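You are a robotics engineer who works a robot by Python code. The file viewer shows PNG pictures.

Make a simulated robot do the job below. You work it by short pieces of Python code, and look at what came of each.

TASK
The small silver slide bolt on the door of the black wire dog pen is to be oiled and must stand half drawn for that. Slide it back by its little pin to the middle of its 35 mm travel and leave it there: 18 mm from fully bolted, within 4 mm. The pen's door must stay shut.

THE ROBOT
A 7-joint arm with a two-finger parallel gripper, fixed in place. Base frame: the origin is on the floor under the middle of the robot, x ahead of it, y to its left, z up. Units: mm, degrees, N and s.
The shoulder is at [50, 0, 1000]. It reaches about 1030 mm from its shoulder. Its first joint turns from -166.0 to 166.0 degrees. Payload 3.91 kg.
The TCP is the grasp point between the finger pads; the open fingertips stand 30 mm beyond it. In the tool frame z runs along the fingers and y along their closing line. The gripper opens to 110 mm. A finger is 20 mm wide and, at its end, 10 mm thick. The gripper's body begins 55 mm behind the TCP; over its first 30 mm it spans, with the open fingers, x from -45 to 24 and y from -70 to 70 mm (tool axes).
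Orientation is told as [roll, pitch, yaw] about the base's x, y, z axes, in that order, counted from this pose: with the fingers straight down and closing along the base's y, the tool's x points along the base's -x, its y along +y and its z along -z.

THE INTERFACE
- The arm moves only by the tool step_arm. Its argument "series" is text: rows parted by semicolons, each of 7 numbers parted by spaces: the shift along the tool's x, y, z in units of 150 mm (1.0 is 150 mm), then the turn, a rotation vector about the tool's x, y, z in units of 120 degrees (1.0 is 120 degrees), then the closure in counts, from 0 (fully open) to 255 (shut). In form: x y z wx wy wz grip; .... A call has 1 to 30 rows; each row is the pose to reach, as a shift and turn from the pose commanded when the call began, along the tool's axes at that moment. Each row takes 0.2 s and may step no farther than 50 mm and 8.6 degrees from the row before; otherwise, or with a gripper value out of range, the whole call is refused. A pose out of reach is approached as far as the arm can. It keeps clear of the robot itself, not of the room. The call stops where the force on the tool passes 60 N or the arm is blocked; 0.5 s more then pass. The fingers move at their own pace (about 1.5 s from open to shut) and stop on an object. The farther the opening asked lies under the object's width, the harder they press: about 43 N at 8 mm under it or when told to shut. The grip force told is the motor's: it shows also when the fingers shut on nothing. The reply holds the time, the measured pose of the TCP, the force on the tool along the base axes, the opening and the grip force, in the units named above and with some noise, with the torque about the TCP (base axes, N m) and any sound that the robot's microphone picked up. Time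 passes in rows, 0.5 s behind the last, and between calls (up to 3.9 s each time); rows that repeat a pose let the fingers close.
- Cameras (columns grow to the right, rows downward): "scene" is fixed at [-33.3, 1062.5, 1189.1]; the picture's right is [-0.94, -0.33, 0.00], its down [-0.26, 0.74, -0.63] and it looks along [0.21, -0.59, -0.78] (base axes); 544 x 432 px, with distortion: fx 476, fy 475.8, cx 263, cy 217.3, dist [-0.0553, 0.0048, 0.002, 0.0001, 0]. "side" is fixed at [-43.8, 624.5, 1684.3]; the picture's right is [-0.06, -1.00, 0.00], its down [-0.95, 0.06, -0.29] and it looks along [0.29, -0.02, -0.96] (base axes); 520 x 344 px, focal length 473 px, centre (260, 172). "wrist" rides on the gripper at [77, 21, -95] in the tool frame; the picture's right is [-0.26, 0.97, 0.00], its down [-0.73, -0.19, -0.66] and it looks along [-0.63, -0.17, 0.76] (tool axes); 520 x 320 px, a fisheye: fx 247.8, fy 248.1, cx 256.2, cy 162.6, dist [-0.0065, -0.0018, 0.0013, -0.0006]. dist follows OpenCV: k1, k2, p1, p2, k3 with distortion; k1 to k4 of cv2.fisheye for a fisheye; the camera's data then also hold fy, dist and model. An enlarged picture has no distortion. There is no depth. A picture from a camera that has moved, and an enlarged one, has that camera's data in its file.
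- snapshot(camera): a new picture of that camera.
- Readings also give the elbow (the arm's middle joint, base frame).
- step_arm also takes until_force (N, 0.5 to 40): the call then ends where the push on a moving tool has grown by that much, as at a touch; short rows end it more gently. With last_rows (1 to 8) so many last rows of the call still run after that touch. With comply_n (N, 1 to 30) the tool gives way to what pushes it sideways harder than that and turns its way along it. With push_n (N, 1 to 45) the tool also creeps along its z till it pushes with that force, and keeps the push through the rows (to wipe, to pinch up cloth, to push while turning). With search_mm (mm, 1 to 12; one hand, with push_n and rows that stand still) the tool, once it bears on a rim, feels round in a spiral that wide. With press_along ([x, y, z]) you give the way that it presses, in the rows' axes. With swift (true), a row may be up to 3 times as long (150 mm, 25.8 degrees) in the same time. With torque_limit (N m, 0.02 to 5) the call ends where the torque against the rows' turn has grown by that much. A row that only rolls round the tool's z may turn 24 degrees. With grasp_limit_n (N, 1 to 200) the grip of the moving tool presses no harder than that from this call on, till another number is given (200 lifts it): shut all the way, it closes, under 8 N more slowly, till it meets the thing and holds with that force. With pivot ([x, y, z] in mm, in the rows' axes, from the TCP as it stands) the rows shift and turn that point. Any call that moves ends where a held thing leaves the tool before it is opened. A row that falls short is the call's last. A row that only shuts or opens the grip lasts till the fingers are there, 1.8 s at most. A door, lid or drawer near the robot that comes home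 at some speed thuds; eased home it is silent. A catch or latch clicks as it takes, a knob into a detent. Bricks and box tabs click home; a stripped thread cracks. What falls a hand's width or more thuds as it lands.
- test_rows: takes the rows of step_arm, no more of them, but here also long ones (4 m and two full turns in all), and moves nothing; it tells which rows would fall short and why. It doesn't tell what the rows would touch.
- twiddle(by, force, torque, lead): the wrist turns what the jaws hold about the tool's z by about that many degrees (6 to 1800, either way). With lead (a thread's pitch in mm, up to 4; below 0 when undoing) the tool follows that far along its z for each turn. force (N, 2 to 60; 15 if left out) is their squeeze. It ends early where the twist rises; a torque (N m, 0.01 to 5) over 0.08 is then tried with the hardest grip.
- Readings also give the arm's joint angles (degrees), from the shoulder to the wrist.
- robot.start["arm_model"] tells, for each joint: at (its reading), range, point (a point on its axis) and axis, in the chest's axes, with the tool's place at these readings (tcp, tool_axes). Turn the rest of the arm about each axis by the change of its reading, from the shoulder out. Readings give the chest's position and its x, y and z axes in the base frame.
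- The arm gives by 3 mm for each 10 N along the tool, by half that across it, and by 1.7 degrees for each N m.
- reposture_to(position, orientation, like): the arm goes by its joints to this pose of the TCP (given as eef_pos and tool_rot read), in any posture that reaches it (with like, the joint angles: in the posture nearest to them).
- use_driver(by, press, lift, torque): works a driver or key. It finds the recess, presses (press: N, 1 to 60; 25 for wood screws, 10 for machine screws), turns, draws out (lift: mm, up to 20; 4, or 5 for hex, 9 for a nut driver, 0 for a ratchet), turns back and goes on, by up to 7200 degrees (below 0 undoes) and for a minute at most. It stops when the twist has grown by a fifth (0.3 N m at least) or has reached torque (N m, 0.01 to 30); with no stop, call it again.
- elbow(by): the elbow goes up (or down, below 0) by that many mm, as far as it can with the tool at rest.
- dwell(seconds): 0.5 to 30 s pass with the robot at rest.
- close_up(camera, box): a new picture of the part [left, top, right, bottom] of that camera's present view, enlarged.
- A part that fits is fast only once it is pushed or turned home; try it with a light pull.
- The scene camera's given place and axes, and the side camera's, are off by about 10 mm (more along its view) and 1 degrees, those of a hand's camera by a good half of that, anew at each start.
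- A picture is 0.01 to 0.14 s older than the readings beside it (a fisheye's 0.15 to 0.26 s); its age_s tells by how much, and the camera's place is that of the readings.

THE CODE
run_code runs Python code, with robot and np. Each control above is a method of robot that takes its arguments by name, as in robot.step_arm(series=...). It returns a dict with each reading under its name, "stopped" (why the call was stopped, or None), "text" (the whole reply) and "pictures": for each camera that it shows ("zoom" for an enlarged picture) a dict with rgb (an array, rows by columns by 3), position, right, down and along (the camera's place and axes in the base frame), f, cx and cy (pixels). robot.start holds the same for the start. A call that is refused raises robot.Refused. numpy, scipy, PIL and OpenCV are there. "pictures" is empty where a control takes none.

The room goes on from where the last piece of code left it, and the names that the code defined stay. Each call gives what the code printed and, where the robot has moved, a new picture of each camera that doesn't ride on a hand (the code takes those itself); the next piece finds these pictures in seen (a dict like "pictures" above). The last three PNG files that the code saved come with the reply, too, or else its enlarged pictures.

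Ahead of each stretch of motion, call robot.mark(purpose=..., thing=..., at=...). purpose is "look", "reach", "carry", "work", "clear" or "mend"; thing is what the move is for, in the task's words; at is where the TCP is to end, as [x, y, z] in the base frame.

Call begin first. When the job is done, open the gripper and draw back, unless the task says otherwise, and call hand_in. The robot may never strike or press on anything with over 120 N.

Request:
begin()

```text
The code runs in /workdir/runs/start0.
time: 0.0
eef_pos: [-151.8, 578.2, 743.3]
tool_rot: [-0.1, -0.1, 0.1]
wrist_force: [-0.3, -0.7, 0.1]
moment: [0.01, 0.0, 0.04]
width: 110.0
finger_force: 0.1
joint angles: [-105.3, 49.0, 5.5, 94.6, -7.0, 36.7, 114.5]
elbow: [-42.7, 329.5, 1247.9]
chest position: [-0.2, -0.3, 1000.1]
chest axes: [[1.0, 0.0, 0.0], [0.0, 1.0, -0.0001], [0.0, 0.0001, 1.0]]
at 0 s; pictures: scene, side
```

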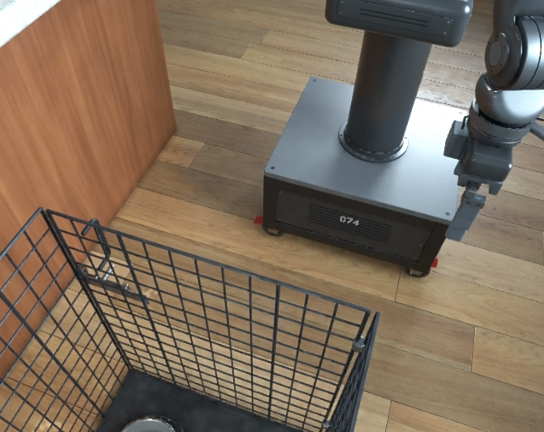

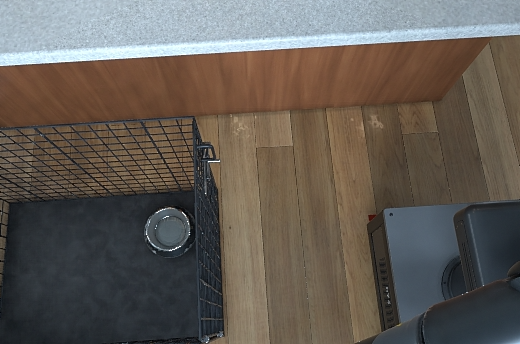

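```python
from PIL import Image
print(robot.start.keys())
print(robot.start['arm_model'])
for k,v in robot.start['pictures'].items():
    print(k,{a:b for a,b in v.items() if a!='rgb'})
r1=robot.close_up(camera='scene',box=[60,200,170,320])
r2=robot.close_up(camera='side',box=[175,125,245,200])
r3=robot.snapshot(camera='wrist')
for n,r in [('a',r1),('b',r2),('c',r3)]:
    for k,v in r['pictures'].items():
        print(k,v['rgb'].shape,{a:b for a,b in v.items() if a!='rgb'})
        Image.fromarray(v['rgb']).save(n+'.png')
```

```text
dict_keys(['stopped', 'text', 'time', 'eef_pos', 'tool_rot', 'wrist_force', 'moment', 'width', 'finger_force', 'joint angles', 'elbow', 'chest position', 'chest axes', 'pictures', 'arm_model'])
{'at': [-105.3, 49.02, 5.52, 94.59, -6.98, 36.73, 114.52], 'range': [[-164.0, 164.0], [-84.0, 118.0], [-147.0, 147.0], [2.0, 147.0], [-164.0, 164.0], [-115.0, 115.0], [-172.0, 172.0]], 'point': [[50.0, -0.1, -179.8], [50.0, -0.1, 0.2], [24.9, 91.6, 82.9], [-44.1, 329.6, 246.0], [-84.6, 429.9, 166.9], [-152.1, 577.9, -51.1], [-152.1, 577.9, -121.1]], 'axis': [[0.0, 0.0001, -1.0], [-0.9646, -0.2638, 0.0], [-0.1992, 0.7281, 0.6559], [-0.9434, -0.3235, 0.0726], [-0.2483, 0.5441, -0.8014], [-0.9097, -0.4152, -0.0001], [0.0, 0.0001, -1.0]], 'slides': [False, False, False, False, False, False, False], 'tcp': [-152.1, 577.9, -256.1], 'tool_axes': [[-1.0, -0.0001, 0.0], [-0.0001, 1.0, 0.0001], [0.0, 0.0001, -1.0]]}
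scene {'position': array([ -33.3, 1062.5, 1189.1]), 'right': array([-0.9445, -0.3286,  0.    ]), 'down': array([-0.2561,  0.7359, -0.6268]), 'along': array([ 0.206 , -0.592 , -0.7792]), 'f': 476.0, 'cx': 263.0, 'cy': 217.3, 'fy': 475.8, 'dist': array([-0.0553,  0.0048,  0.002 ,  0.0001,  0.    ]), 'model': 'radial', 'age_s': 0.016}
wrist {'position': array([-228.7,  598.7,  837.8]), 'right': array([ 2.578e-01,  9.662e-01, -5.000e-04]), 'down': array([ 0.73  , -0.1944,  0.6552]), 'along': array([ 0.633 , -0.1694, -0.7554]), 'f': 247.8, 'cx': 256.2, 'cy': 162.6, 'fy': 248.1, 'dist': array([-0.0065, -0.0018,  0.0013, -0.0006]), 'model': 'fisheye', 'age_s': 0.179}
side {'position': array([ -43.8,  624.5, 1684.3]), 'right': array([-0.0649, -0.9979,  0.    ]), 'down': array([-0.9548,  0.0621, -0.2907]), 'along': array([ 0.2901, -0.0189, -0.9568]), 'f': 472.6, 'cx': 260.0, 'cy': 172.0, 'age_s': 0.048}
zoom (435, 544, 3) {'position': array([ -33.3, 1062.5, 1189.1]), 'right': array([-0.9445, -0.3286,  0.    ]), 'down': array([-0.2561,  0.7359, -0.6268]), 'along': array([ 0.206 , -0.592 , -0.7792]), 'f': 1705.3, 'cx': 806.9, 'cy': 63.3, 'age_s': 0.016}
zoom (344, 520, 3) {'position': array([ -43.8,  624.5, 1684.3]), 'right': array([-0.0649, -0.9979,  0.    ]), 'down': array([-0.9548,  0.0621, -0.2907]), 'along': array([ 0.2901, -0.0189, -0.9568]), 'f': 2167.5, 'cx': 489.3, 'cy': 215.6, 'age_s': 0.048}
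wrist (320, 520, 3) {'position': array([-228.7,  598.7,  837.8]), 'right': array([ 2.578e-01,  9.662e-01, -5.000e-04]), 'down': array([ 0.73  , -0.1944,  0.6552]), 'along': array([ 0.633 , -0.1694, -0.7554]), 'f': 247.8, 'cx': 256.2, 'cy': 162.6, 'fy': 248.1, 'dist': array([-0.0065, -0.0018,  0.0013, -0.0006]), 'model': 'fisheye', 'age_s': 0.179}
at 0 s; pictures: a.png, b.png, c.png
```

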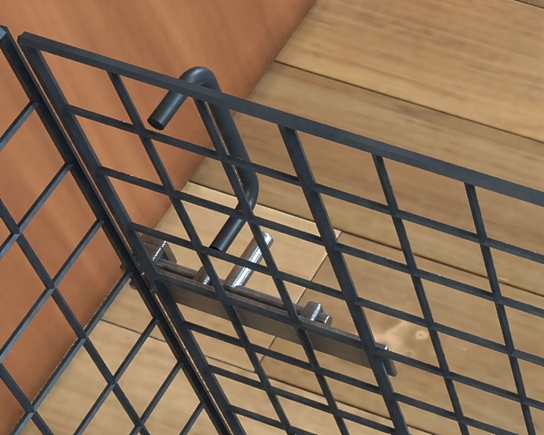

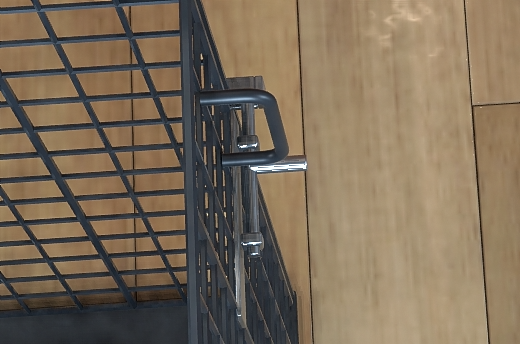

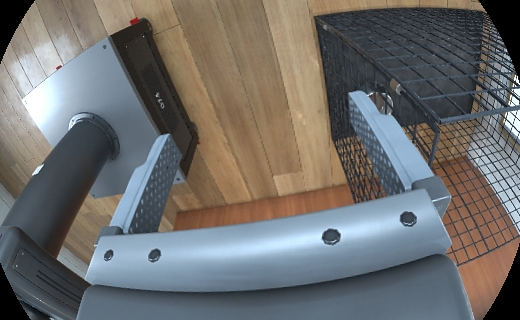

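```python
def save(r,n,k='zoom',s=2):
    v=r['pictures'][k]
    im=Image.fromarray(v['rgb']); im=im.resize((im.width*s,im.height*s),Image.LANCZOS); im.save(n+'.png')
    print(n,v['rgb'].shape,v['f'],v['cx'],v['cy'])
    return v
A=save(robot.close_up(camera='scene',box=[65,235,155,307]),'a')
B=save(robot.close_up(camera='side',box=[175,136,255,196]),'b')
```

```text
a (435, 544, 3) 2819.5 1185.6 -103.1
b (344, 520, 3) 2709.4 518.0 206.4
at 0 s; pictures: a.png, b.png
```

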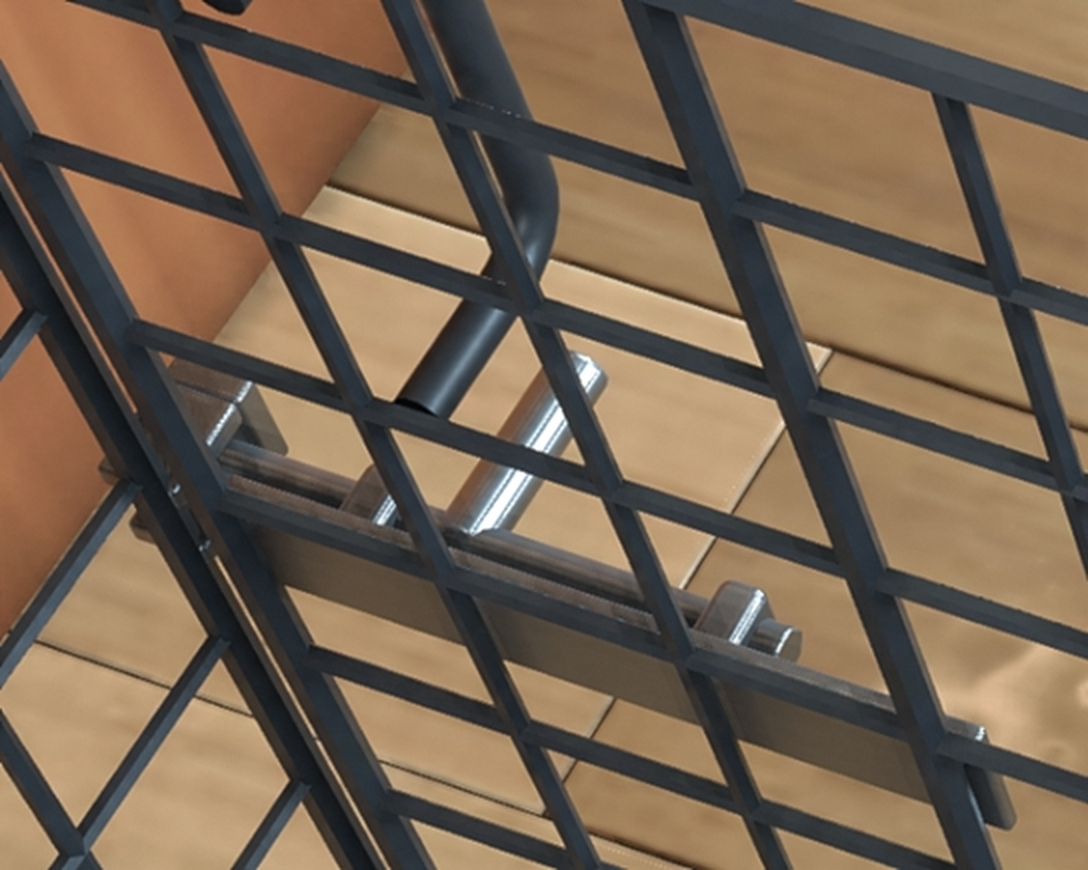

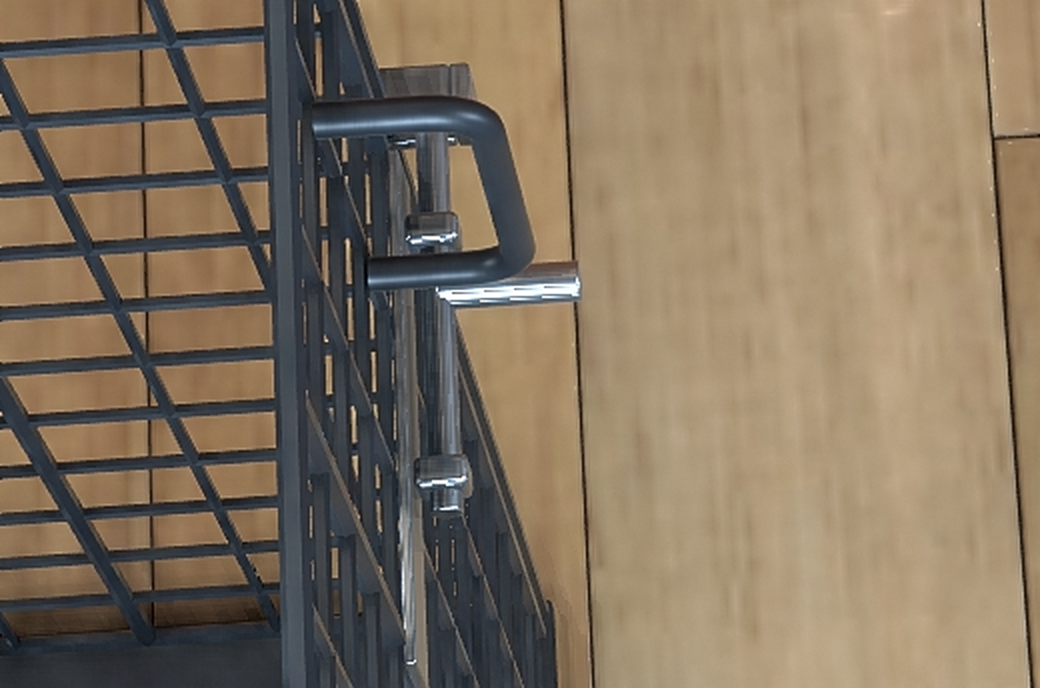

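```python
import cv2
def ray(v,u,w,s=1):
    if s!=1: u=(u+0.5)/s-0.5; w=(w+0.5)/s-0.5
    fy=v.get('fy',v['f'])
    K=np.array([[v['f'],0,v['cx']],[0,fy,v['cy']],[0,0,1.]])
    p=np.array([[[u,w]]],float)
    if v.get('model')=='fisheye': x,y=cv2.fisheye.undistortPoints(p,K,np.array(v['dist']))[0,0]
    elif 'dist' in v: x,y=cv2.undistortPoints(p,K,np.array(v['dist']))[0,0]
    else: x,y=(u-v['cx'])/v['f'],(w-v['cy'])/fy
    d=x*np.array(v['right'])+y*np.array(v['down'])+np.array(v['along'])
    return np.array(v['position'],float),d/np.linalg.norm(d)
def tri(*rs):
    M=np.zeros((3,3));b=np.zeros(3)
    for o,d in rs:
        P=np.eye(3)-np.outer(d,d);M+=P;b+=P@o
    p=np.linalg.solve(M,b)
    return p.round(1),[round(float(np.linalg.norm(np.cross(p-o,d))),1) for o,d in rs]
pts={'pin tip':((585,368),(579,281)),'pin root':((468,532),(440,287)),'rod end':((795,645),(450,513)),'rear guide':((735,605),(443,470)),'handle low root':((418,408),(369,273)),'plate end top':((975,730),(411,663))}
for n,(a,b) in pts.items(): print(n,tri(ray(A,*a,2),ray(B,*b,2)))
S=robot.start['pictures']
print('door top latch',tri(ray(S['scene'],45,210),ray(S['side'],195,118)))
print('door top hinge',tri(ray(S['scene'],372,311),ray(S['side'],200,339)))
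Z1=r1['pictures']['zoom'];Z2=r2['pictures']['zoom']
print('handle top root',tri(ray(Z1,156,123),ray(Z2,200,98)))
print('handle top corner',tri(ray(Z1,203,76),ray(Z2,270,100)))
print('handle low corner',tri(ray(Z1,250,190),ray(Z2,281,153)))
```

```text
pin tip (array([370. , 708.4, 468.9]), [5.8, 5.8])
pin root (array([369.4, 741. , 472.6]), [5.8, 5.8])
rod end (array([315.4, 740.8, 469.6]), [6.4, 6.4])
rear guide (array([323.3, 741.2, 477.4]), [6.1, 6.1])
handle low root (array([354.3, 751.4, 529.4]), [5.5, 5.5])
plate end top (array([277.6, 749.9, 481.7]), [7.2, 7.2])
door top latch (array([412.6, 749.5, 656.6]), [2.3, 2.3])
door top hinge (array([-76.1, 750.9, 649.9]), [5.9, 5.9])
handle top root (array([354.9, 751.2, 624.9]), [4.1, 4.1])
handle top corner (array([356.6, 716.3, 613.4]), [5.1, 5.1])
handle low corner (array([355.9, 718.3, 530.3]), [5.7, 5.7])
at 0 s; pictures: none, as the robot has not moved
```

```python
from scipy.spatial.transform import Rotation as Rot
R0=np.diag([-1.,1,-1])
def Rof(rpy): return Rot.from_euler('xyz',rpy,degrees=True).as_matrix()@R0
cmdP=np.array([-152.0,578.0,743.6]); cmdR=R0.copy()
def rows(poses,P=None,R=None):
    P=cmdP if P is None else P; R=cmdR if R is None else R
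    out=[]
    for p,Rm,g in poses:
        s=R.T@(np.array(p)-P)/150; w=Rot.from_matrix(R.T@Rm).as_rotvec(degrees=True)/120
        out.append(' '.join('%.5f'%a for a in [*s,*w])+' %d'%round(g))
    return '; '.join(out)
t=np.radians(20)
zt=np.array([0,np.cos(t),-np.sin(t)]); xt=np.array([0,-np.sin(t),-np.cos(t)]); yt=np.cross(zt,xt)
Rg=np.column_stack([xt,yt,zt])
Pg=np.array([370,724,467.])-30*zt
Ppre=Pg-85*zt
print(Pg,Ppre)
rv=Rot.from_matrix(cmdR.T@Rg).as_rotvec(); print(np.degrees(np.linalg.norm(rv)))
N=22
def ease(u): return 0.5*u+0.5*(3*u*u-2*u**3)
C1=cmdP+np.array([180,-40,-50.]); C2=Ppre+np.array([-70,-90,40.])
path=[]
for i in range(1,N+1):
    u=ease(i/N)
    p=(1-u)**3*cmdP+3*(1-u)**2*u*C1+3*(1-u)*u*u*C2+u**3*Ppre
    path.append((p,cmdR@Rot.from_rotvec(rv*u).as_matrix(),min(1,u*1.3)*178))
    print(p.round(0))
print(robot.test_rows(series=rows(path))['text'])
```

```text
[370.         695.80922138 477.2606043 ] [370.         615.93534861 506.33231648]
109.20747972534416
[-138.  575.  740.]
[-120.  571.  734.]
[-99. 568. 727.]
[-75. 564. 719.]
[-48. 560. 708.]
[-18. 556. 697.]
[ 14. 553. 684.]
[ 47. 550. 669.]
[ 81. 548. 654.]
[116. 548. 638.]
[150. 548. 621.]
[183. 550. 605.]
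[215. 553. 589.]
[244. 557. 574.]
[271. 563. 560.]
[294. 569. 548.]
[315. 577. 537.]
[332. 585. 528.]
[345. 593. 520.]
[356. 602. 514.]
[364. 609. 510.]
[370. 616. 506.]
would fall short: row 13, 14, 15, 16, 17, 18, 19, 20, 21, 22 (row 13: joint 5 at its end (1 is at the shoulder); short by 3.0 mm and 1.0 degrees; another posture of the arm reaches the last pose)
at 0 s; pictures: scene, side
```

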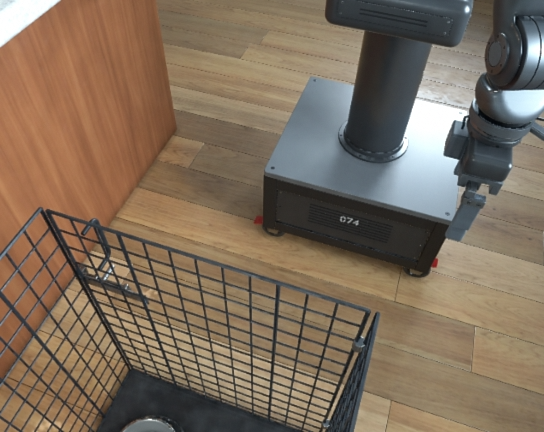

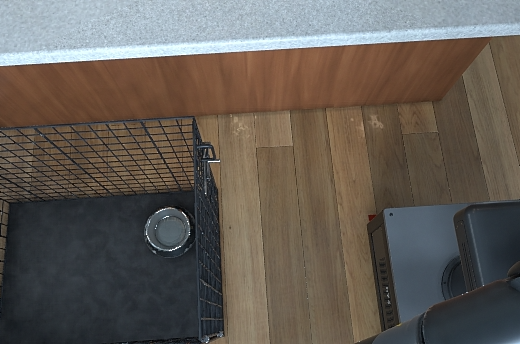

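```python
from scipy.optimize import least_squares
M=robot.start['arm_model']; q0=np.array(M['at']); PT=np.array(M['point']); AX=np.array(M['axis']); AX/=np.linalg.norm(AX,axis=1)[:,None]
CH=np.array([0,0,1000.])
def fk(q,full=False):
    Rm=np.eye(3); tt=np.zeros(3); js=[]
    for i in range(7):
        js.append(Rm@PT[i]+tt+CH)
        r=Rot.from_rotvec(AX[i]*np.radians(q[i]-q0[i])).as_matrix()
        tt=tt+Rm@(PT[i]-r@PT[i]); Rm=Rm@r
    p=Rm@np.array(M['tcp'])+tt+CH
    return (p,Rm@R0,js) if full else (p,Rm@R0)
def ik(p,Rm,qs,w=0.02):
    def f(q):
        a,b=fk(q); return np.r_[a-p,5*Rot.from_matrix(Rm.T@b).as_rotvec(degrees=True),w*(q-qs)]
    return least_squares(f,qs).x
qe=ik(Ppre,Rg,np.array([-60,80,0,55,0,-30,-10.]))
print(qe.round(1),[j.round(0) for j in fk(qe,True)[2]])
print(ik(Pg,Rg,qe).round(1), ik(Pg-[18,0,0],Rg,qe).round(1))
N=22
path=[]
for i in range(1,N+1):
    u=ease(i/N); q=q0+(qe-q0)*u
    p,Rm=fk(q); path.append((p,Rm,min(1,u*1.3)*178))
    print(p.round(0),Rm[:,2].round(2),q.round(0))
print(robot.test_rows(series=rows(path))['text'])
```

```text
[-53.2  89.7  -0.3  80.  -39.8 -62.1   7.2] [array([ 50.,  -0., 820.]), array([  50.,   -0., 1000.]), array([ 126.,  101., 1001.]), array([302., 336., 963.]), array([340., 385., 844.]), array([370., 423., 576.]), array([370., 489., 553.])]
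[-56.8  97.8   1.2  60.3 -40.4 -51.7  13.9] [-57.7  97.1   2.   62.8 -38.5 -52.4  11.4]
[-139.  591.  735.] [-0.01  0.03 -1.  ] [-104.   50.    5.   94.   -8.   34.  112.]
[-122.  605.  723.] [-0.01  0.07 -1.  ] [-102.   51.    5.   94.   -9.   31.  108.]
[-102.  621.  711.] [-0.02  0.12 -0.99] [-100.   53.    5.   93.  -10.   27.  104.]
[-79. 638. 697.] [-0.02  0.17 -0.98] [-98.  54.   5.  93. -11.  23. 100.]
[-53. 654. 682.] [-0.02  0.23 -0.97] [-96.  56.   4.  92. -13.  19.  95.]
[-24. 670. 667.] [-0.03  0.29 -0.96] [-93.  58.   4.  91. -14.  14.  90.]
[  6. 684. 652.] [-0.03  0.35 -0.94] [-91.  60.   4.  91. -16.   9.  85.]
[ 38. 696. 637.] [-0.03  0.41 -0.91] [-88.  63.   4.  90. -18.   4.  79.]
[ 72. 705. 622.] [-0.03  0.47 -0.88] [-85.  65.   3.  89. -20.  -2.  73.]
[105. 711. 608.] [-0.02  0.53 -0.85] [-82.  67.   3.  88. -22.  -7.  67.]
[138. 714. 594.] [-0.02  0.58 -0.81] [-79.  69.   3.  87. -23. -13.  61.]
[171. 715. 581.] [-0.02  0.64 -0.77] [-76.  72.   2.  86. -25. -18.  55.]
[202. 711. 569.] [-0.02  0.69 -0.73] [-73.  74.   2.  86. -27. -24.  49.]
[231. 706. 558.] [-0.02  0.73 -0.68] [-70.  76.   2.  85. -29. -29.  43.]
[257. 697. 548.] [-0.01  0.78 -0.63] [-68.  78.   1.  84. -31. -35.  37.]
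[282. 687. 539.] [-0.01  0.81 -0.58] [-65.  80.   1.  83. -32. -40.  32.]
[303. 675. 531.] [-0.01  0.84 -0.54] [-63.  82.   1.  83. -34. -44.  26.]
[322. 663. 524.] [-0.01  0.87 -0.49] [-60.  84.   0.  82. -35. -49.  22.]
[338. 650. 518.] [-0.01  0.89 -0.45] [-58.  86.   0.  81. -37. -53.  17.]
[351. 637. 513.] [-0.    0.91 -0.41] [-56.  87.   0.  81. -38. -56.  13.]
[362. 626. 509.] [-0.    0.93 -0.37] [-55.  89.  -0.  80. -39. -60.  10.]
[370. 616. 506.] [ 0.    0.94 -0.34] [-53.  90.  -0.  80. -40. -62.   7.]
every row is in reach
at 0 s; pictures: scene, side
```

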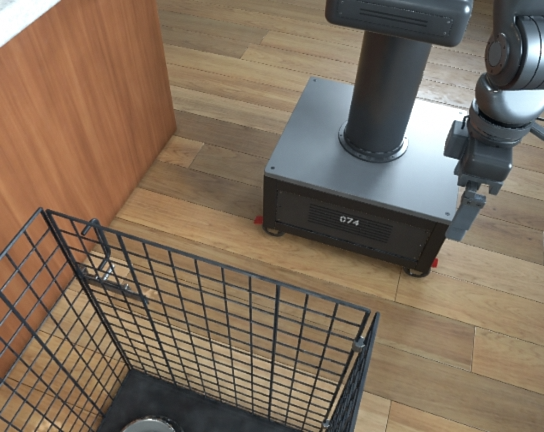

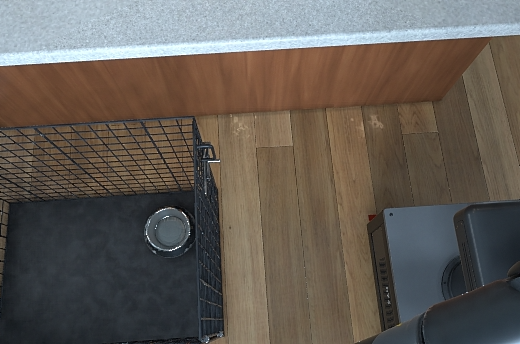

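```python
def plane(v,a,b):
    o,d1=ray(v,*a);_,d2=ray(v,*b); n=np.cross(d1,d2); return o,n/np.linalg.norm(n)
def hit(r,o,n): return r[0]+r[1]*((o-r[0])@n)/(r[1]@n)
o,n=plane(S['side'],(0,65),(519,36))
print('counter lower edge',hit(ray(S['scene'],0,46),o,n),hit(ray(S['scene'],55,0),o,n))
Ppre=Pg-60*zt
qe=ik(Ppre,Rg,np.array([-60,80,0,55,0,-30,-10.])); print(qe.round(1))
C1=cmdP+np.array([180,-10,-75.]); C2=Ppre+np.array([-70,-65,30.])
N=24; path=[]; qq=q0.copy()
for i in range(1,N+1):
    u=ease(i/N); qi=q0+(qe-q0)*u
    p=(1-u)**3*cmdP+3*(1-u)**2*u*C1+3*(1-u)*u*u*C2+u**3*Ppre
    def f(x):
        q=qi.copy(); q[[0,1,3]]=x; return fk(q)[0]-p
    q=qi.copy(); q[[0,1,3]]=least_squares(f,qi[[0,1,3]]).x
    p,Rm,js=fk(q,True); 
    dq=np.degrees(Rot.from_matrix((path[-1][1] if path else cmdR).T@Rm).magnitude())
    path.append((p,Rm,min(1,u*1.3)*178))
    qq=ik(p,Rm,qq); j2=fk(qq,True)[2]
    print(i,p.round(0),Rm[:,2].round(2),q.round(0),round(dq,1),'minnorm',qq.round(0),j2[3].round(0))
print(robot.test_rows(series=rows(path))['text'])
```

```text
counter lower edge [448.14800829 672.21472794 874.39847848] [444.96215855 558.22455066 879.32859105]
[-54.7  91.8  -0.4  74.9 -39.2 -59.6   9.3]
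1 [-139.  577.  738.] [ 0.    0.02 -1.  ] [-104.   49.    5.   96.   -8.   34.  112.] 2.3 minnorm [-104.   49.    6.   96.   -8.   35.  112.] [ -37.  331. 1247.]
2 [-123.  577.  732.] [ 0.    0.04 -1.  ] [-103.   49.    5.   98.   -9.   32.  109.] 2.8 minnorm [-103.   49.    6.   98.   -9.   32.  110.] [ -29.  333. 1247.]
3 [-105.  576.  723.] [-0.    0.06 -1.  ] [-102.   49.    5.  100.  -10.   29.  106.] 3.1 minnorm [-101.   49.    6.  100.  -11.   29.  107.] [ -19.  335. 1247.]
4 [-84. 575. 714.] [-0.    0.08 -1.  ] [-100.   49.    5.  102.  -11.   25.  102.] 3.4 minnorm [-99.  49.   6. 102. -13.  25. 104.] [  -7.  338. 1246.]
5 [-60. 575. 703.] [-0.    0.11 -0.99] [-98.  49.   5. 103. -12.  21.  98.] 3.6 minnorm [-96.  49.   6. 103. -15.  22. 100.] [   7.  342. 1243.]
6 [-33. 574. 691.] [-0.01  0.14 -0.99] [-95.  50.   4. 105. -14.  17.  93.] 3.8 minnorm [-94.  50.   6. 105. -18.  17.  97.] [  23.  346. 1239.]
7 [ -5. 574. 678.] [-0.01  0.18 -0.98] [-92.  51.   4. 107. -15.  13.  88.] 3.9 minnorm [-91.  51.   6. 107. -20.  13.  93.] [  40.  351. 1233.]
8 [ 25. 575. 664.] [-0.02  0.21 -0.98] [-89.  52.   4. 108. -17.   8.  83.] 4.1 minnorm [-88.  52.   5. 108. -23.   9.  90.] [  58.  357. 1225.]
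9 [ 56. 575. 650.] [-0.02  0.25 -0.97] [-86.  54.   3. 108. -18.   3.  78.] 4.3 minnorm [-85.  54.   4. 108. -27.   4.  86.] [  76.  362. 1216.]
10 [ 87. 576. 634.] [-0.02  0.3  -0.95] [-83.  56.   3. 108. -20.  -1.  73.] 4.5 minnorm [-83.  56.   3. 108. -30.  -2.  83.] [  93.  367. 1204.]
11 [119. 578. 619.] [-0.03  0.35 -0.94] [-79.  58.   3. 108. -21.  -6.  67.] 4.7 minnorm [-81.  58.   1. 108. -33.  -7.  80.] [ 108.  372. 1190.]
12 [150. 581. 604.] [-0.02  0.4  -0.91] [-76.  60.   3. 107. -23. -11.  62.] 5.0 minnorm [-80.  60.  -2. 107. -35. -13.  77.] [ 119.  378. 1173.]
13 [181. 584. 589.] [-0.02  0.46 -0.89] [-73.  63.   2. 106. -25. -16.  56.] 5.3 minnorm [-79.  63.  -5. 106. -36. -19.  73.] [ 129.  384. 1155.]
14 [210. 587. 575.] [-0.02  0.52 -0.85] [-70.  66.   2. 104. -26. -21.  51.] 5.6 minnorm [-78.  66.  -8. 104. -37. -26.  69.] [ 137.  390. 1134.]
15 [237. 591. 561.] [-0.01  0.58 -0.82] [-67.  69.   2. 102. -28. -26.  46.] 5.9 minnorm [-78.  69. -11. 102. -36. -32.  64.] [ 144.  396. 1112.]
16 [262. 596. 549.] [-0.    0.64 -0.77] [-64.  71.   1. 100. -30. -31.  40.] 6.2 minnorm [-77.  73. -14. 100. -35. -38.  60.] [ 151.  400. 1088.]
17 [285. 601. 538.] [ 0.01  0.69 -0.72] [-62.  74.   1.  97. -31. -36.  35.] 6.4 minnorm [-76.  76. -16.  97. -34. -44.  55.] [ 158.  403. 1064.]
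18 [305. 607. 528.] [ 0.01  0.74 -0.67] [-60.  77.   1.  94. -33. -40.  31.] 6.4 minnorm [-76.  80. -18.  94. -32. -49.  50.] [ 165.  404. 1040.]
19 [322. 613. 520.] [ 0.02  0.79 -0.61] [-59.  80.   1.  91. -34. -44.  26.] 6.4 minnorm [-75.  83. -19.  91. -30. -53.  45.] [ 171.  404. 1016.]
20 [336. 618. 513.] [ 0.02  0.83 -0.55] [-57.  83.   0.  87. -35. -48.  22.] 6.3 minnorm [-74.  86. -20.  87. -29. -58.  41.] [177. 402. 994.]
21 [348. 624. 508.] [ 0.02  0.87 -0.49] [-56.  85.   0.  84. -37. -51.  18.] 6.0 minnorm [-74.  89. -21.  84. -27. -61.  37.] [182. 400. 973.]
22 [358. 630. 503.] [ 0.01  0.9  -0.44] [-56.  88.  -0.  81. -38. -55.  15.] 5.6 minnorm [-73.  91. -22.  81. -26. -64.  33.] [186. 397. 955.]
23 [365. 635. 500.] [ 0.01  0.92 -0.39] [-55.  90.  -0.  78. -38. -57.  12.] 5.0 minnorm [-73.  94. -23.  78. -24. -67.  30.] [190. 393. 938.]
24 [370. 639. 498.] [ 0.    0.94 -0.34] [-55.  92.  -0.  75. -39. -60.   9.] 4.3 minnorm [-72.  95. -24.  75. -23. -69.  27.] [193. 389. 924.]
every row is in reach
at 0 s; pictures: scene, side
```

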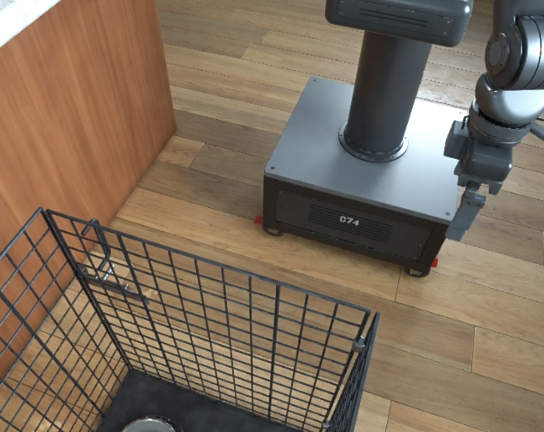

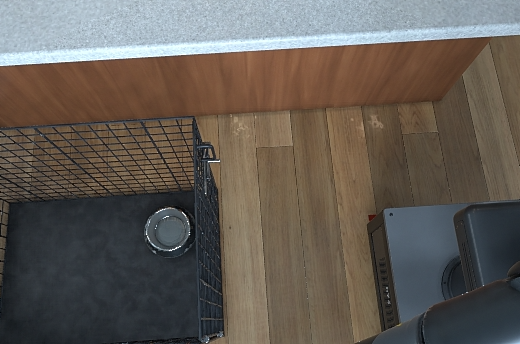

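```python
def go(poses,**k):
    global cmdP,cmdR
    r=robot.step_arm(series=rows(poses),**k)
    if r['stopped'] is None: cmdP=np.array(poses[-1][0],float); cmdR=poses[-1][1].copy()
    print(r['text']); return r
robot.mark(purpose='reach',thing="slide bolt's pin",at=[float(a) for a in Pg.round(0)])
ra=go(path[:18])
w=robot.snapshot(camera='wrist'); W1=save(w,'w1','wrist'); print(cmdP,{a:b for a,b in W1.items() if a!='rgb'})
```

```text
time: 4.5
eef_pos: [302.8, 606.4, 528.6]
tool_rot: [25.1, -42.5, 54.2]
wrist_force: [0.8, 0.6, 0.0]
moment: [-0.01, -0.01, 0.0]
width: 38.1
finger_force: 0.1
joint angles: [-76.6, 79.5, -18.3, 94.3, -31.8, -49.3, 50.4]
elbow: [160.2, 407.1, 1040.0]
joints allow a turn about the tool's z of: [280.0, -130.0]
chest position: [-0.2, -0.3, 1000.1]
chest axes: [[1.0, 0.0, 0.0], [0.0, 1.0, -0.0001], [0.0, 0.0001, 1.0]]
w1 (320, 520, 3) 247.8 256.2 162.6
[304.80431366 606.71512183 528.29969018] {'position': array([250.4, 494.6, 546.3]), 'right': array([-0.7604,  0.4407,  0.477 ]), 'down': array([ 0.4815, -0.1104,  0.8695]), 'along': array([ 0.4359,  0.8908, -0.1282]), 'f': 247.8, 'cx': 256.2, 'cy': 162.6, 'fy': 248.1, 'dist': array([-0.0065, -0.0018,  0.0013, -0.0006]), 'model': 'fisheye', 'age_s': 0.191}
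at 4 s; pictures: scene, side, w1.png
```

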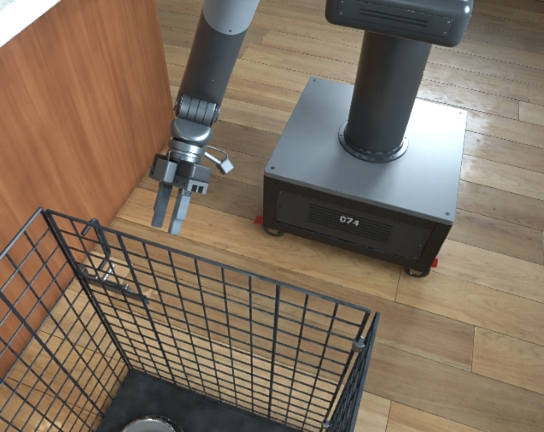

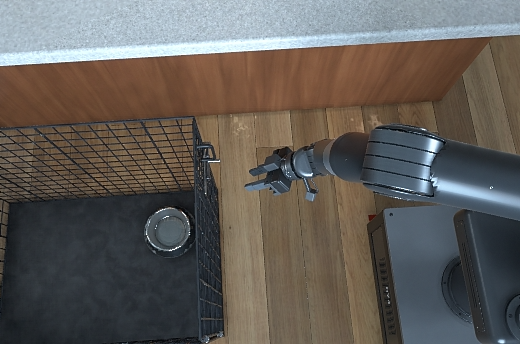

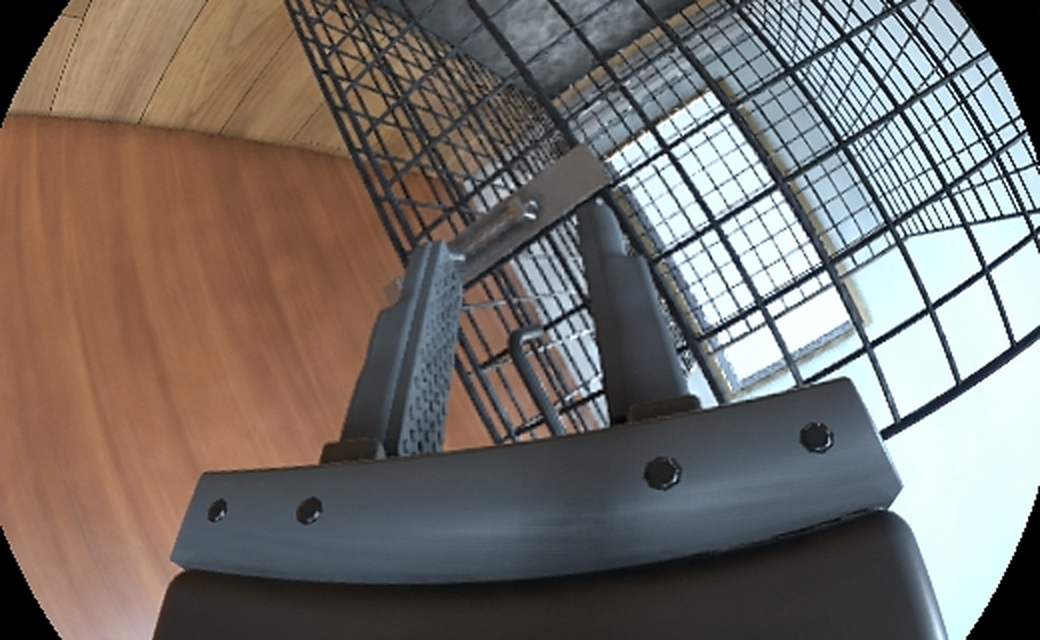

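```python
W1z=save(robot.close_up(camera='wrist',box=[185,62,335,172]),'w1z')
A1=save(robot.close_up(camera='scene',box=[125,170,215,242]),'a1')
B1=save(robot.close_up(camera='side',box=[190,135,290,205]),'b1')
def proj(v,p,s=1):
    d=np.array(p,float)-v['position']; x,y,z=d@v['right'],d@v['down'],d@v['along']
    fy=v.get('fy',v['f'])
    K=np.array([[v['f'],0,v['cx']],[0,fy,v['cy']],[0,0,1.]])
    if v.get('model')=='fisheye': uv=cv2.fisheye.projectPoints(np.array([[[x,y,z]]]),np.zeros(3),np.zeros(3),K,np.array(v['dist']))[0][0,0]
    else: uv=cv2.projectPoints(np.array([[x,y,z]]),np.zeros(3),np.zeros(3),K,np.array(v.get('dist',np.zeros(5))))[0][0,0]
    return (uv+0.5)*s-0.5
print(w['text'])
P1=np.array(w['eef_pos']);R1=Rof(w['tool_rot'])
for sy in(-1,1):
    for sx in (-1,1):
        p=P1+R1@np.array([10*sx,sy*19,30]); print(sy,sx,p.round(1),proj(A1,p,2).round(),proj(B1,p,2).round(),proj(W1z,p,2).round())
print({a:b for a,b in W1z.items() if a!='rgb'})
```

```text
w1z (520, 520, 3) 782.4 245.7 419.1
a1 (435, 544, 3) 2851.5 831.6 286.2
b1 (344, 520, 3) 2322.3 358.3 181.8
taken
Traceback (most recent call last):
  File "code8", line 13, in <module>
    P1=np.array(w['eef_pos']);R1=Rof(w['tool_rot'])
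                ~^^^^^^^^^^^
KeyError: 'eef_pos'
at 4 s; pictures: w1z.png, a1.png, b1.png
```

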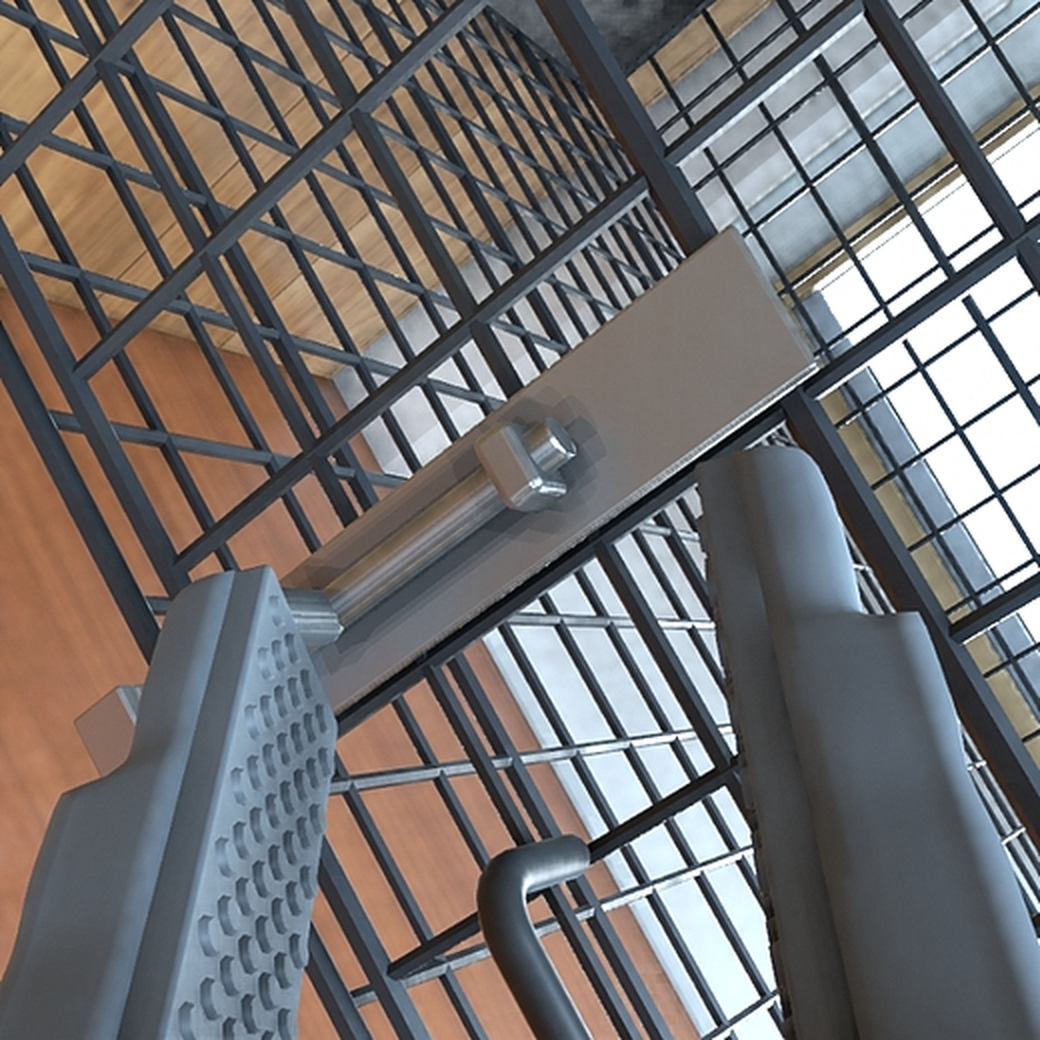

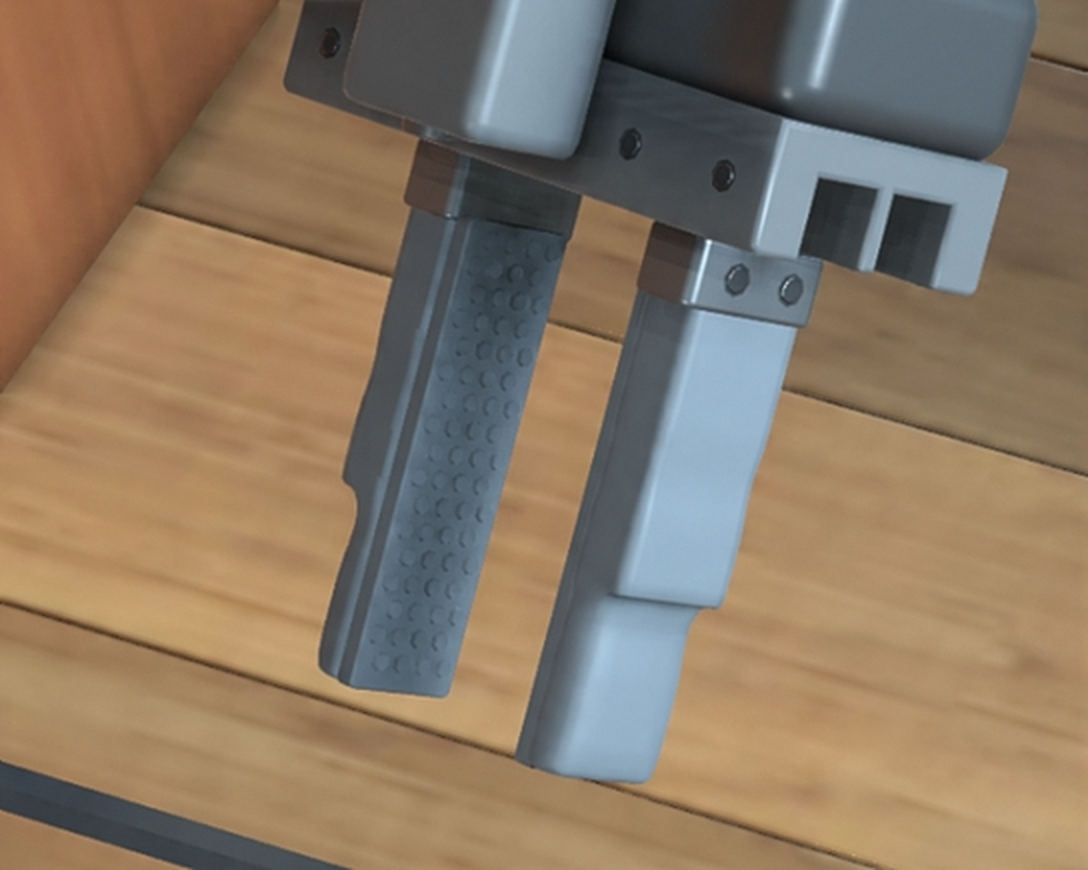

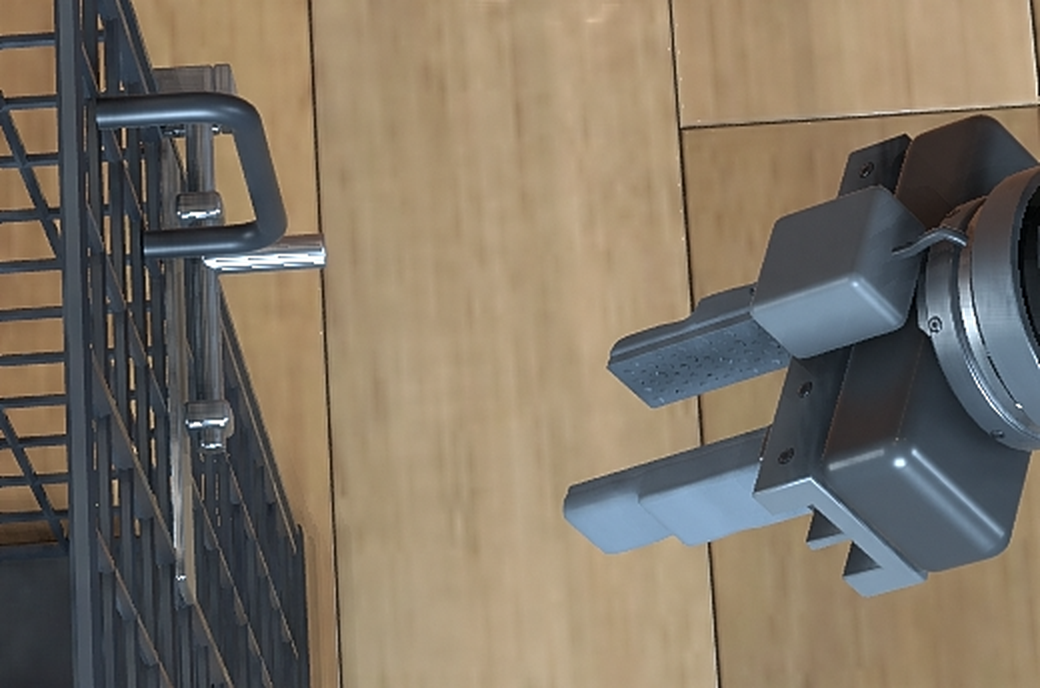

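```python
P1=np.array(ra['eef_pos']);R1=Rof(ra['tool_rot'])
print(R1.round(3), cmdR.round(3))
for sy in(-1,1):
    for sx in (-1,1):
        p=P1+R1@np.array([8.5*sx,sy*19,30]); print(sy,sx,p.round(1),proj(A1,p,2).round(),proj(B1,p,2).round(),proj(W1z,p,2).round())
print({a:b for a,b in W1z.items() if a!='rgb'})
print('finger -y, -x corner',tri(ray(A1,352,686,2),ray(B1,608,366,2)))
print('finger -y, +x corner',tri(ray(A1,446,696,2),ray(B1,653,407,2)))
def shifted(v,p,uv,s=2):
    o,d=ray(v,*uv,s); e=(p-o)-((p-o)@d)*d; return e
pa=P1+R1@np.array([-8.5,-19,30]);pb=P1+R1@np.array([8.5,-19,30])
eA=(shifted(A1,pa,(352,686))+shifted(A1,pb,(446,696)))/2
eB=(shifted(B1,pa,(608,366))+shifted(B1,pb,(653,407)))/2
eW=(shifted(W1z,pa,(336,718))+shifted(W1z,pb,(271,566)))/2
print(eA,eB,eW)
def sh(r,e): return r[0]+e,r[1]
for n,(a,b) in pts.items(): print(n,tri(sh(ray(A,*a,2),eA),sh(ray(B,*b,2),eB)))
for n,c in {'rod end':(562,438),'pin root':(325,617),'handle low root':(583,855),'plate end top':(818,366)}.items():
    a,b=pts[n]; print(n,tri(sh(ray(A,*a,2),eA),sh(ray(B,*b,2),eB),ray(W1z,*c,2)))
```

```text
[[-0.431 -0.902  0.014]
 [-0.598  0.297  0.744]
 [-0.676  0.313 -0.668]] [[-0.434 -0.901  0.012]
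 [-0.598  0.298  0.744]
 [-0.674  0.316 -0.668]]
-1 -1 [324.  628.2 508.4] [374. 676.] [613. 330.] [339. 716.]
-1 1 [316.7 618.  496.9] [461. 685.] [654. 366.] [281. 573.]
1 -1 [289.7 639.5 520.3] [534. 744.] [577. 444.] [717. 633.]
1 1 [282.4 629.3 508.8] [620. 752.] [618. 481.] [685. 477.]
{'position': array([250.4, 494.6, 546.3]), 'right': array([-0.7604,  0.4407,  0.477 ]), 'down': array([ 0.4815, -0.1104,  0.8695]), 'along': array([ 0.4359,  0.8908, -0.1282]), 'f': 782.4, 'cx': 245.7, 'cy': 419.1, 'age_s': 0.191}
finger -y, -x corner (array([318.9, 631.9, 511.1]), [5.7, 5.7])
finger -y, +x corner (array([311. , 620.7, 498.2]), [6.0, 6.0])
[-1.97473767 -2.42676806  0.51594857] [ 9.73680686 -1.40455992  2.90747426] [-0.32708343  0.3511653   0.40808845]
pin tip (array([376.3, 705.3, 465.5]), [0.1, 0.1])
pin root (array([375.9, 737.9, 468.7]), [0.1, 0.1])
rod end (array([321.3, 737.8, 466.3]), [0.6, 0.6])
rear guide (array([329.3, 738.3, 474. ]), [0.3, 0.3])
handle low root (array([360.7, 748.3, 525.9]), [0.2, 0.2])
plate end top (array([283.2, 747.1, 478.7]), [1.4, 1.4])
rod end (array([322.6, 737.1, 461.9]), [1.5, 1.1, 0.8])
pin root (array([377.9, 737.1, 462.3]), [2.1, 1.4, 1.6])
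handle low root (array([361.6, 748.1, 522.1]), [1.6, 0.9, 1.7])
plate end top (array([284. , 746.5, 474.9]), [2.2, 1.2, 1.2])
at 4 s; pictures: none, as the robot has not moved
```

```python
Pg=np.array([377,722,461.])-30*zt
Ppre=Pg-50*zt
def seg(P0,Ra,P1_,Rb,n,g,c=None,e=ease):
    rv=Rot.from_matrix(Ra.T@Rb).as_rotvec(); out=[]
    c=(P0+P1_)/2 if c is None else c
    for i in range(1,n+1):
        u=e(i/n); out.append(((1-u)**2*P0+2*u*(1-u)*c+u*u*P1_,Ra@Rot.from_rotvec(rv*u).as_matrix(),g))
    return out
p2=seg(cmdP,cmdR,Ppre,Rg,8,185,c=(cmdP+Ppre)/2+np.array([12,-4,-5]))
tr=robot.test_rows(series=rows(p2))['text'];print(tr)
if 'every row' in tr:
    robot.mark(purpose='reach',thing="slide bolt's pin",at=[float(a) for a in Pg.round(0)])
    rb=go(p2)
    W2=save(robot.snapshot(camera='wrist'),'w2','wrist')
    print(cmdP,{a:b for a,b in W2.items() if a!='rgb'})
    c=proj(W2,[360,735,463]);print(c)
    W2z=save(robot.close_up(camera='wrist',box=[int(c[0]-100),max(0,int(c[1]-60)),int(c[0]+100),int(c[1]+70)]),'w2z')
    B2=save(robot.close_up(camera='side',box=[185,135,265,195]),'b2')
```

```text
every row is in reach
time: 6.5
eef_pos: [377.0, 645.4, 487.2]
tool_rot: [-0.3, -69.8, 90.4]
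wrist_force: [0.5, 0.9, 0.2]
moment: [0.01, 0.02, -0.03]
width: 30.1
finger_force: 0.0
joint angles: [-72.0, 97.4, -24.8, 71.5, -22.8, -68.0, 28.4]
elbow: [192.5, 388.2, 909.1]
joints allow a turn about the tool's z of: [200.0, -120.0]
chest position: [-0.2, -0.3, 1000.1]
chest axes: [[1.0, 0.0, 0.0], [0.0, 1.0, -0.0001], [0.0, 0.0001, 1.0]]
w2 (320, 520, 3) 247.8 256.2 162.6
[377.         646.82459034 488.36161147] {'position': array([356.3, 529.6, 447.1]), 'right': array([-0.9665,  0.0874,  0.2412]), 'down': array([ 0.1944, -0.3639,  0.911 ]), 'along': array([0.1673, 0.9273, 0.3347]), 'f': 247.8, 'cx': 256.2, 'cy': 162.6, 'fy': 248.1, 'dist': array([-0.0065, -0.0018,  0.0013, -0.0006]), 'model': 'fisheye', 'age_s': 0.174}
[278.43573613  89.81218758]
w2z (520, 520, 3) 535.3 195.6 441.2
b2 (344, 520, 3) 2709.4 460.7 212.1
at 6 s; pictures: scene, side, w2.png, w2z.png, b2.png
```

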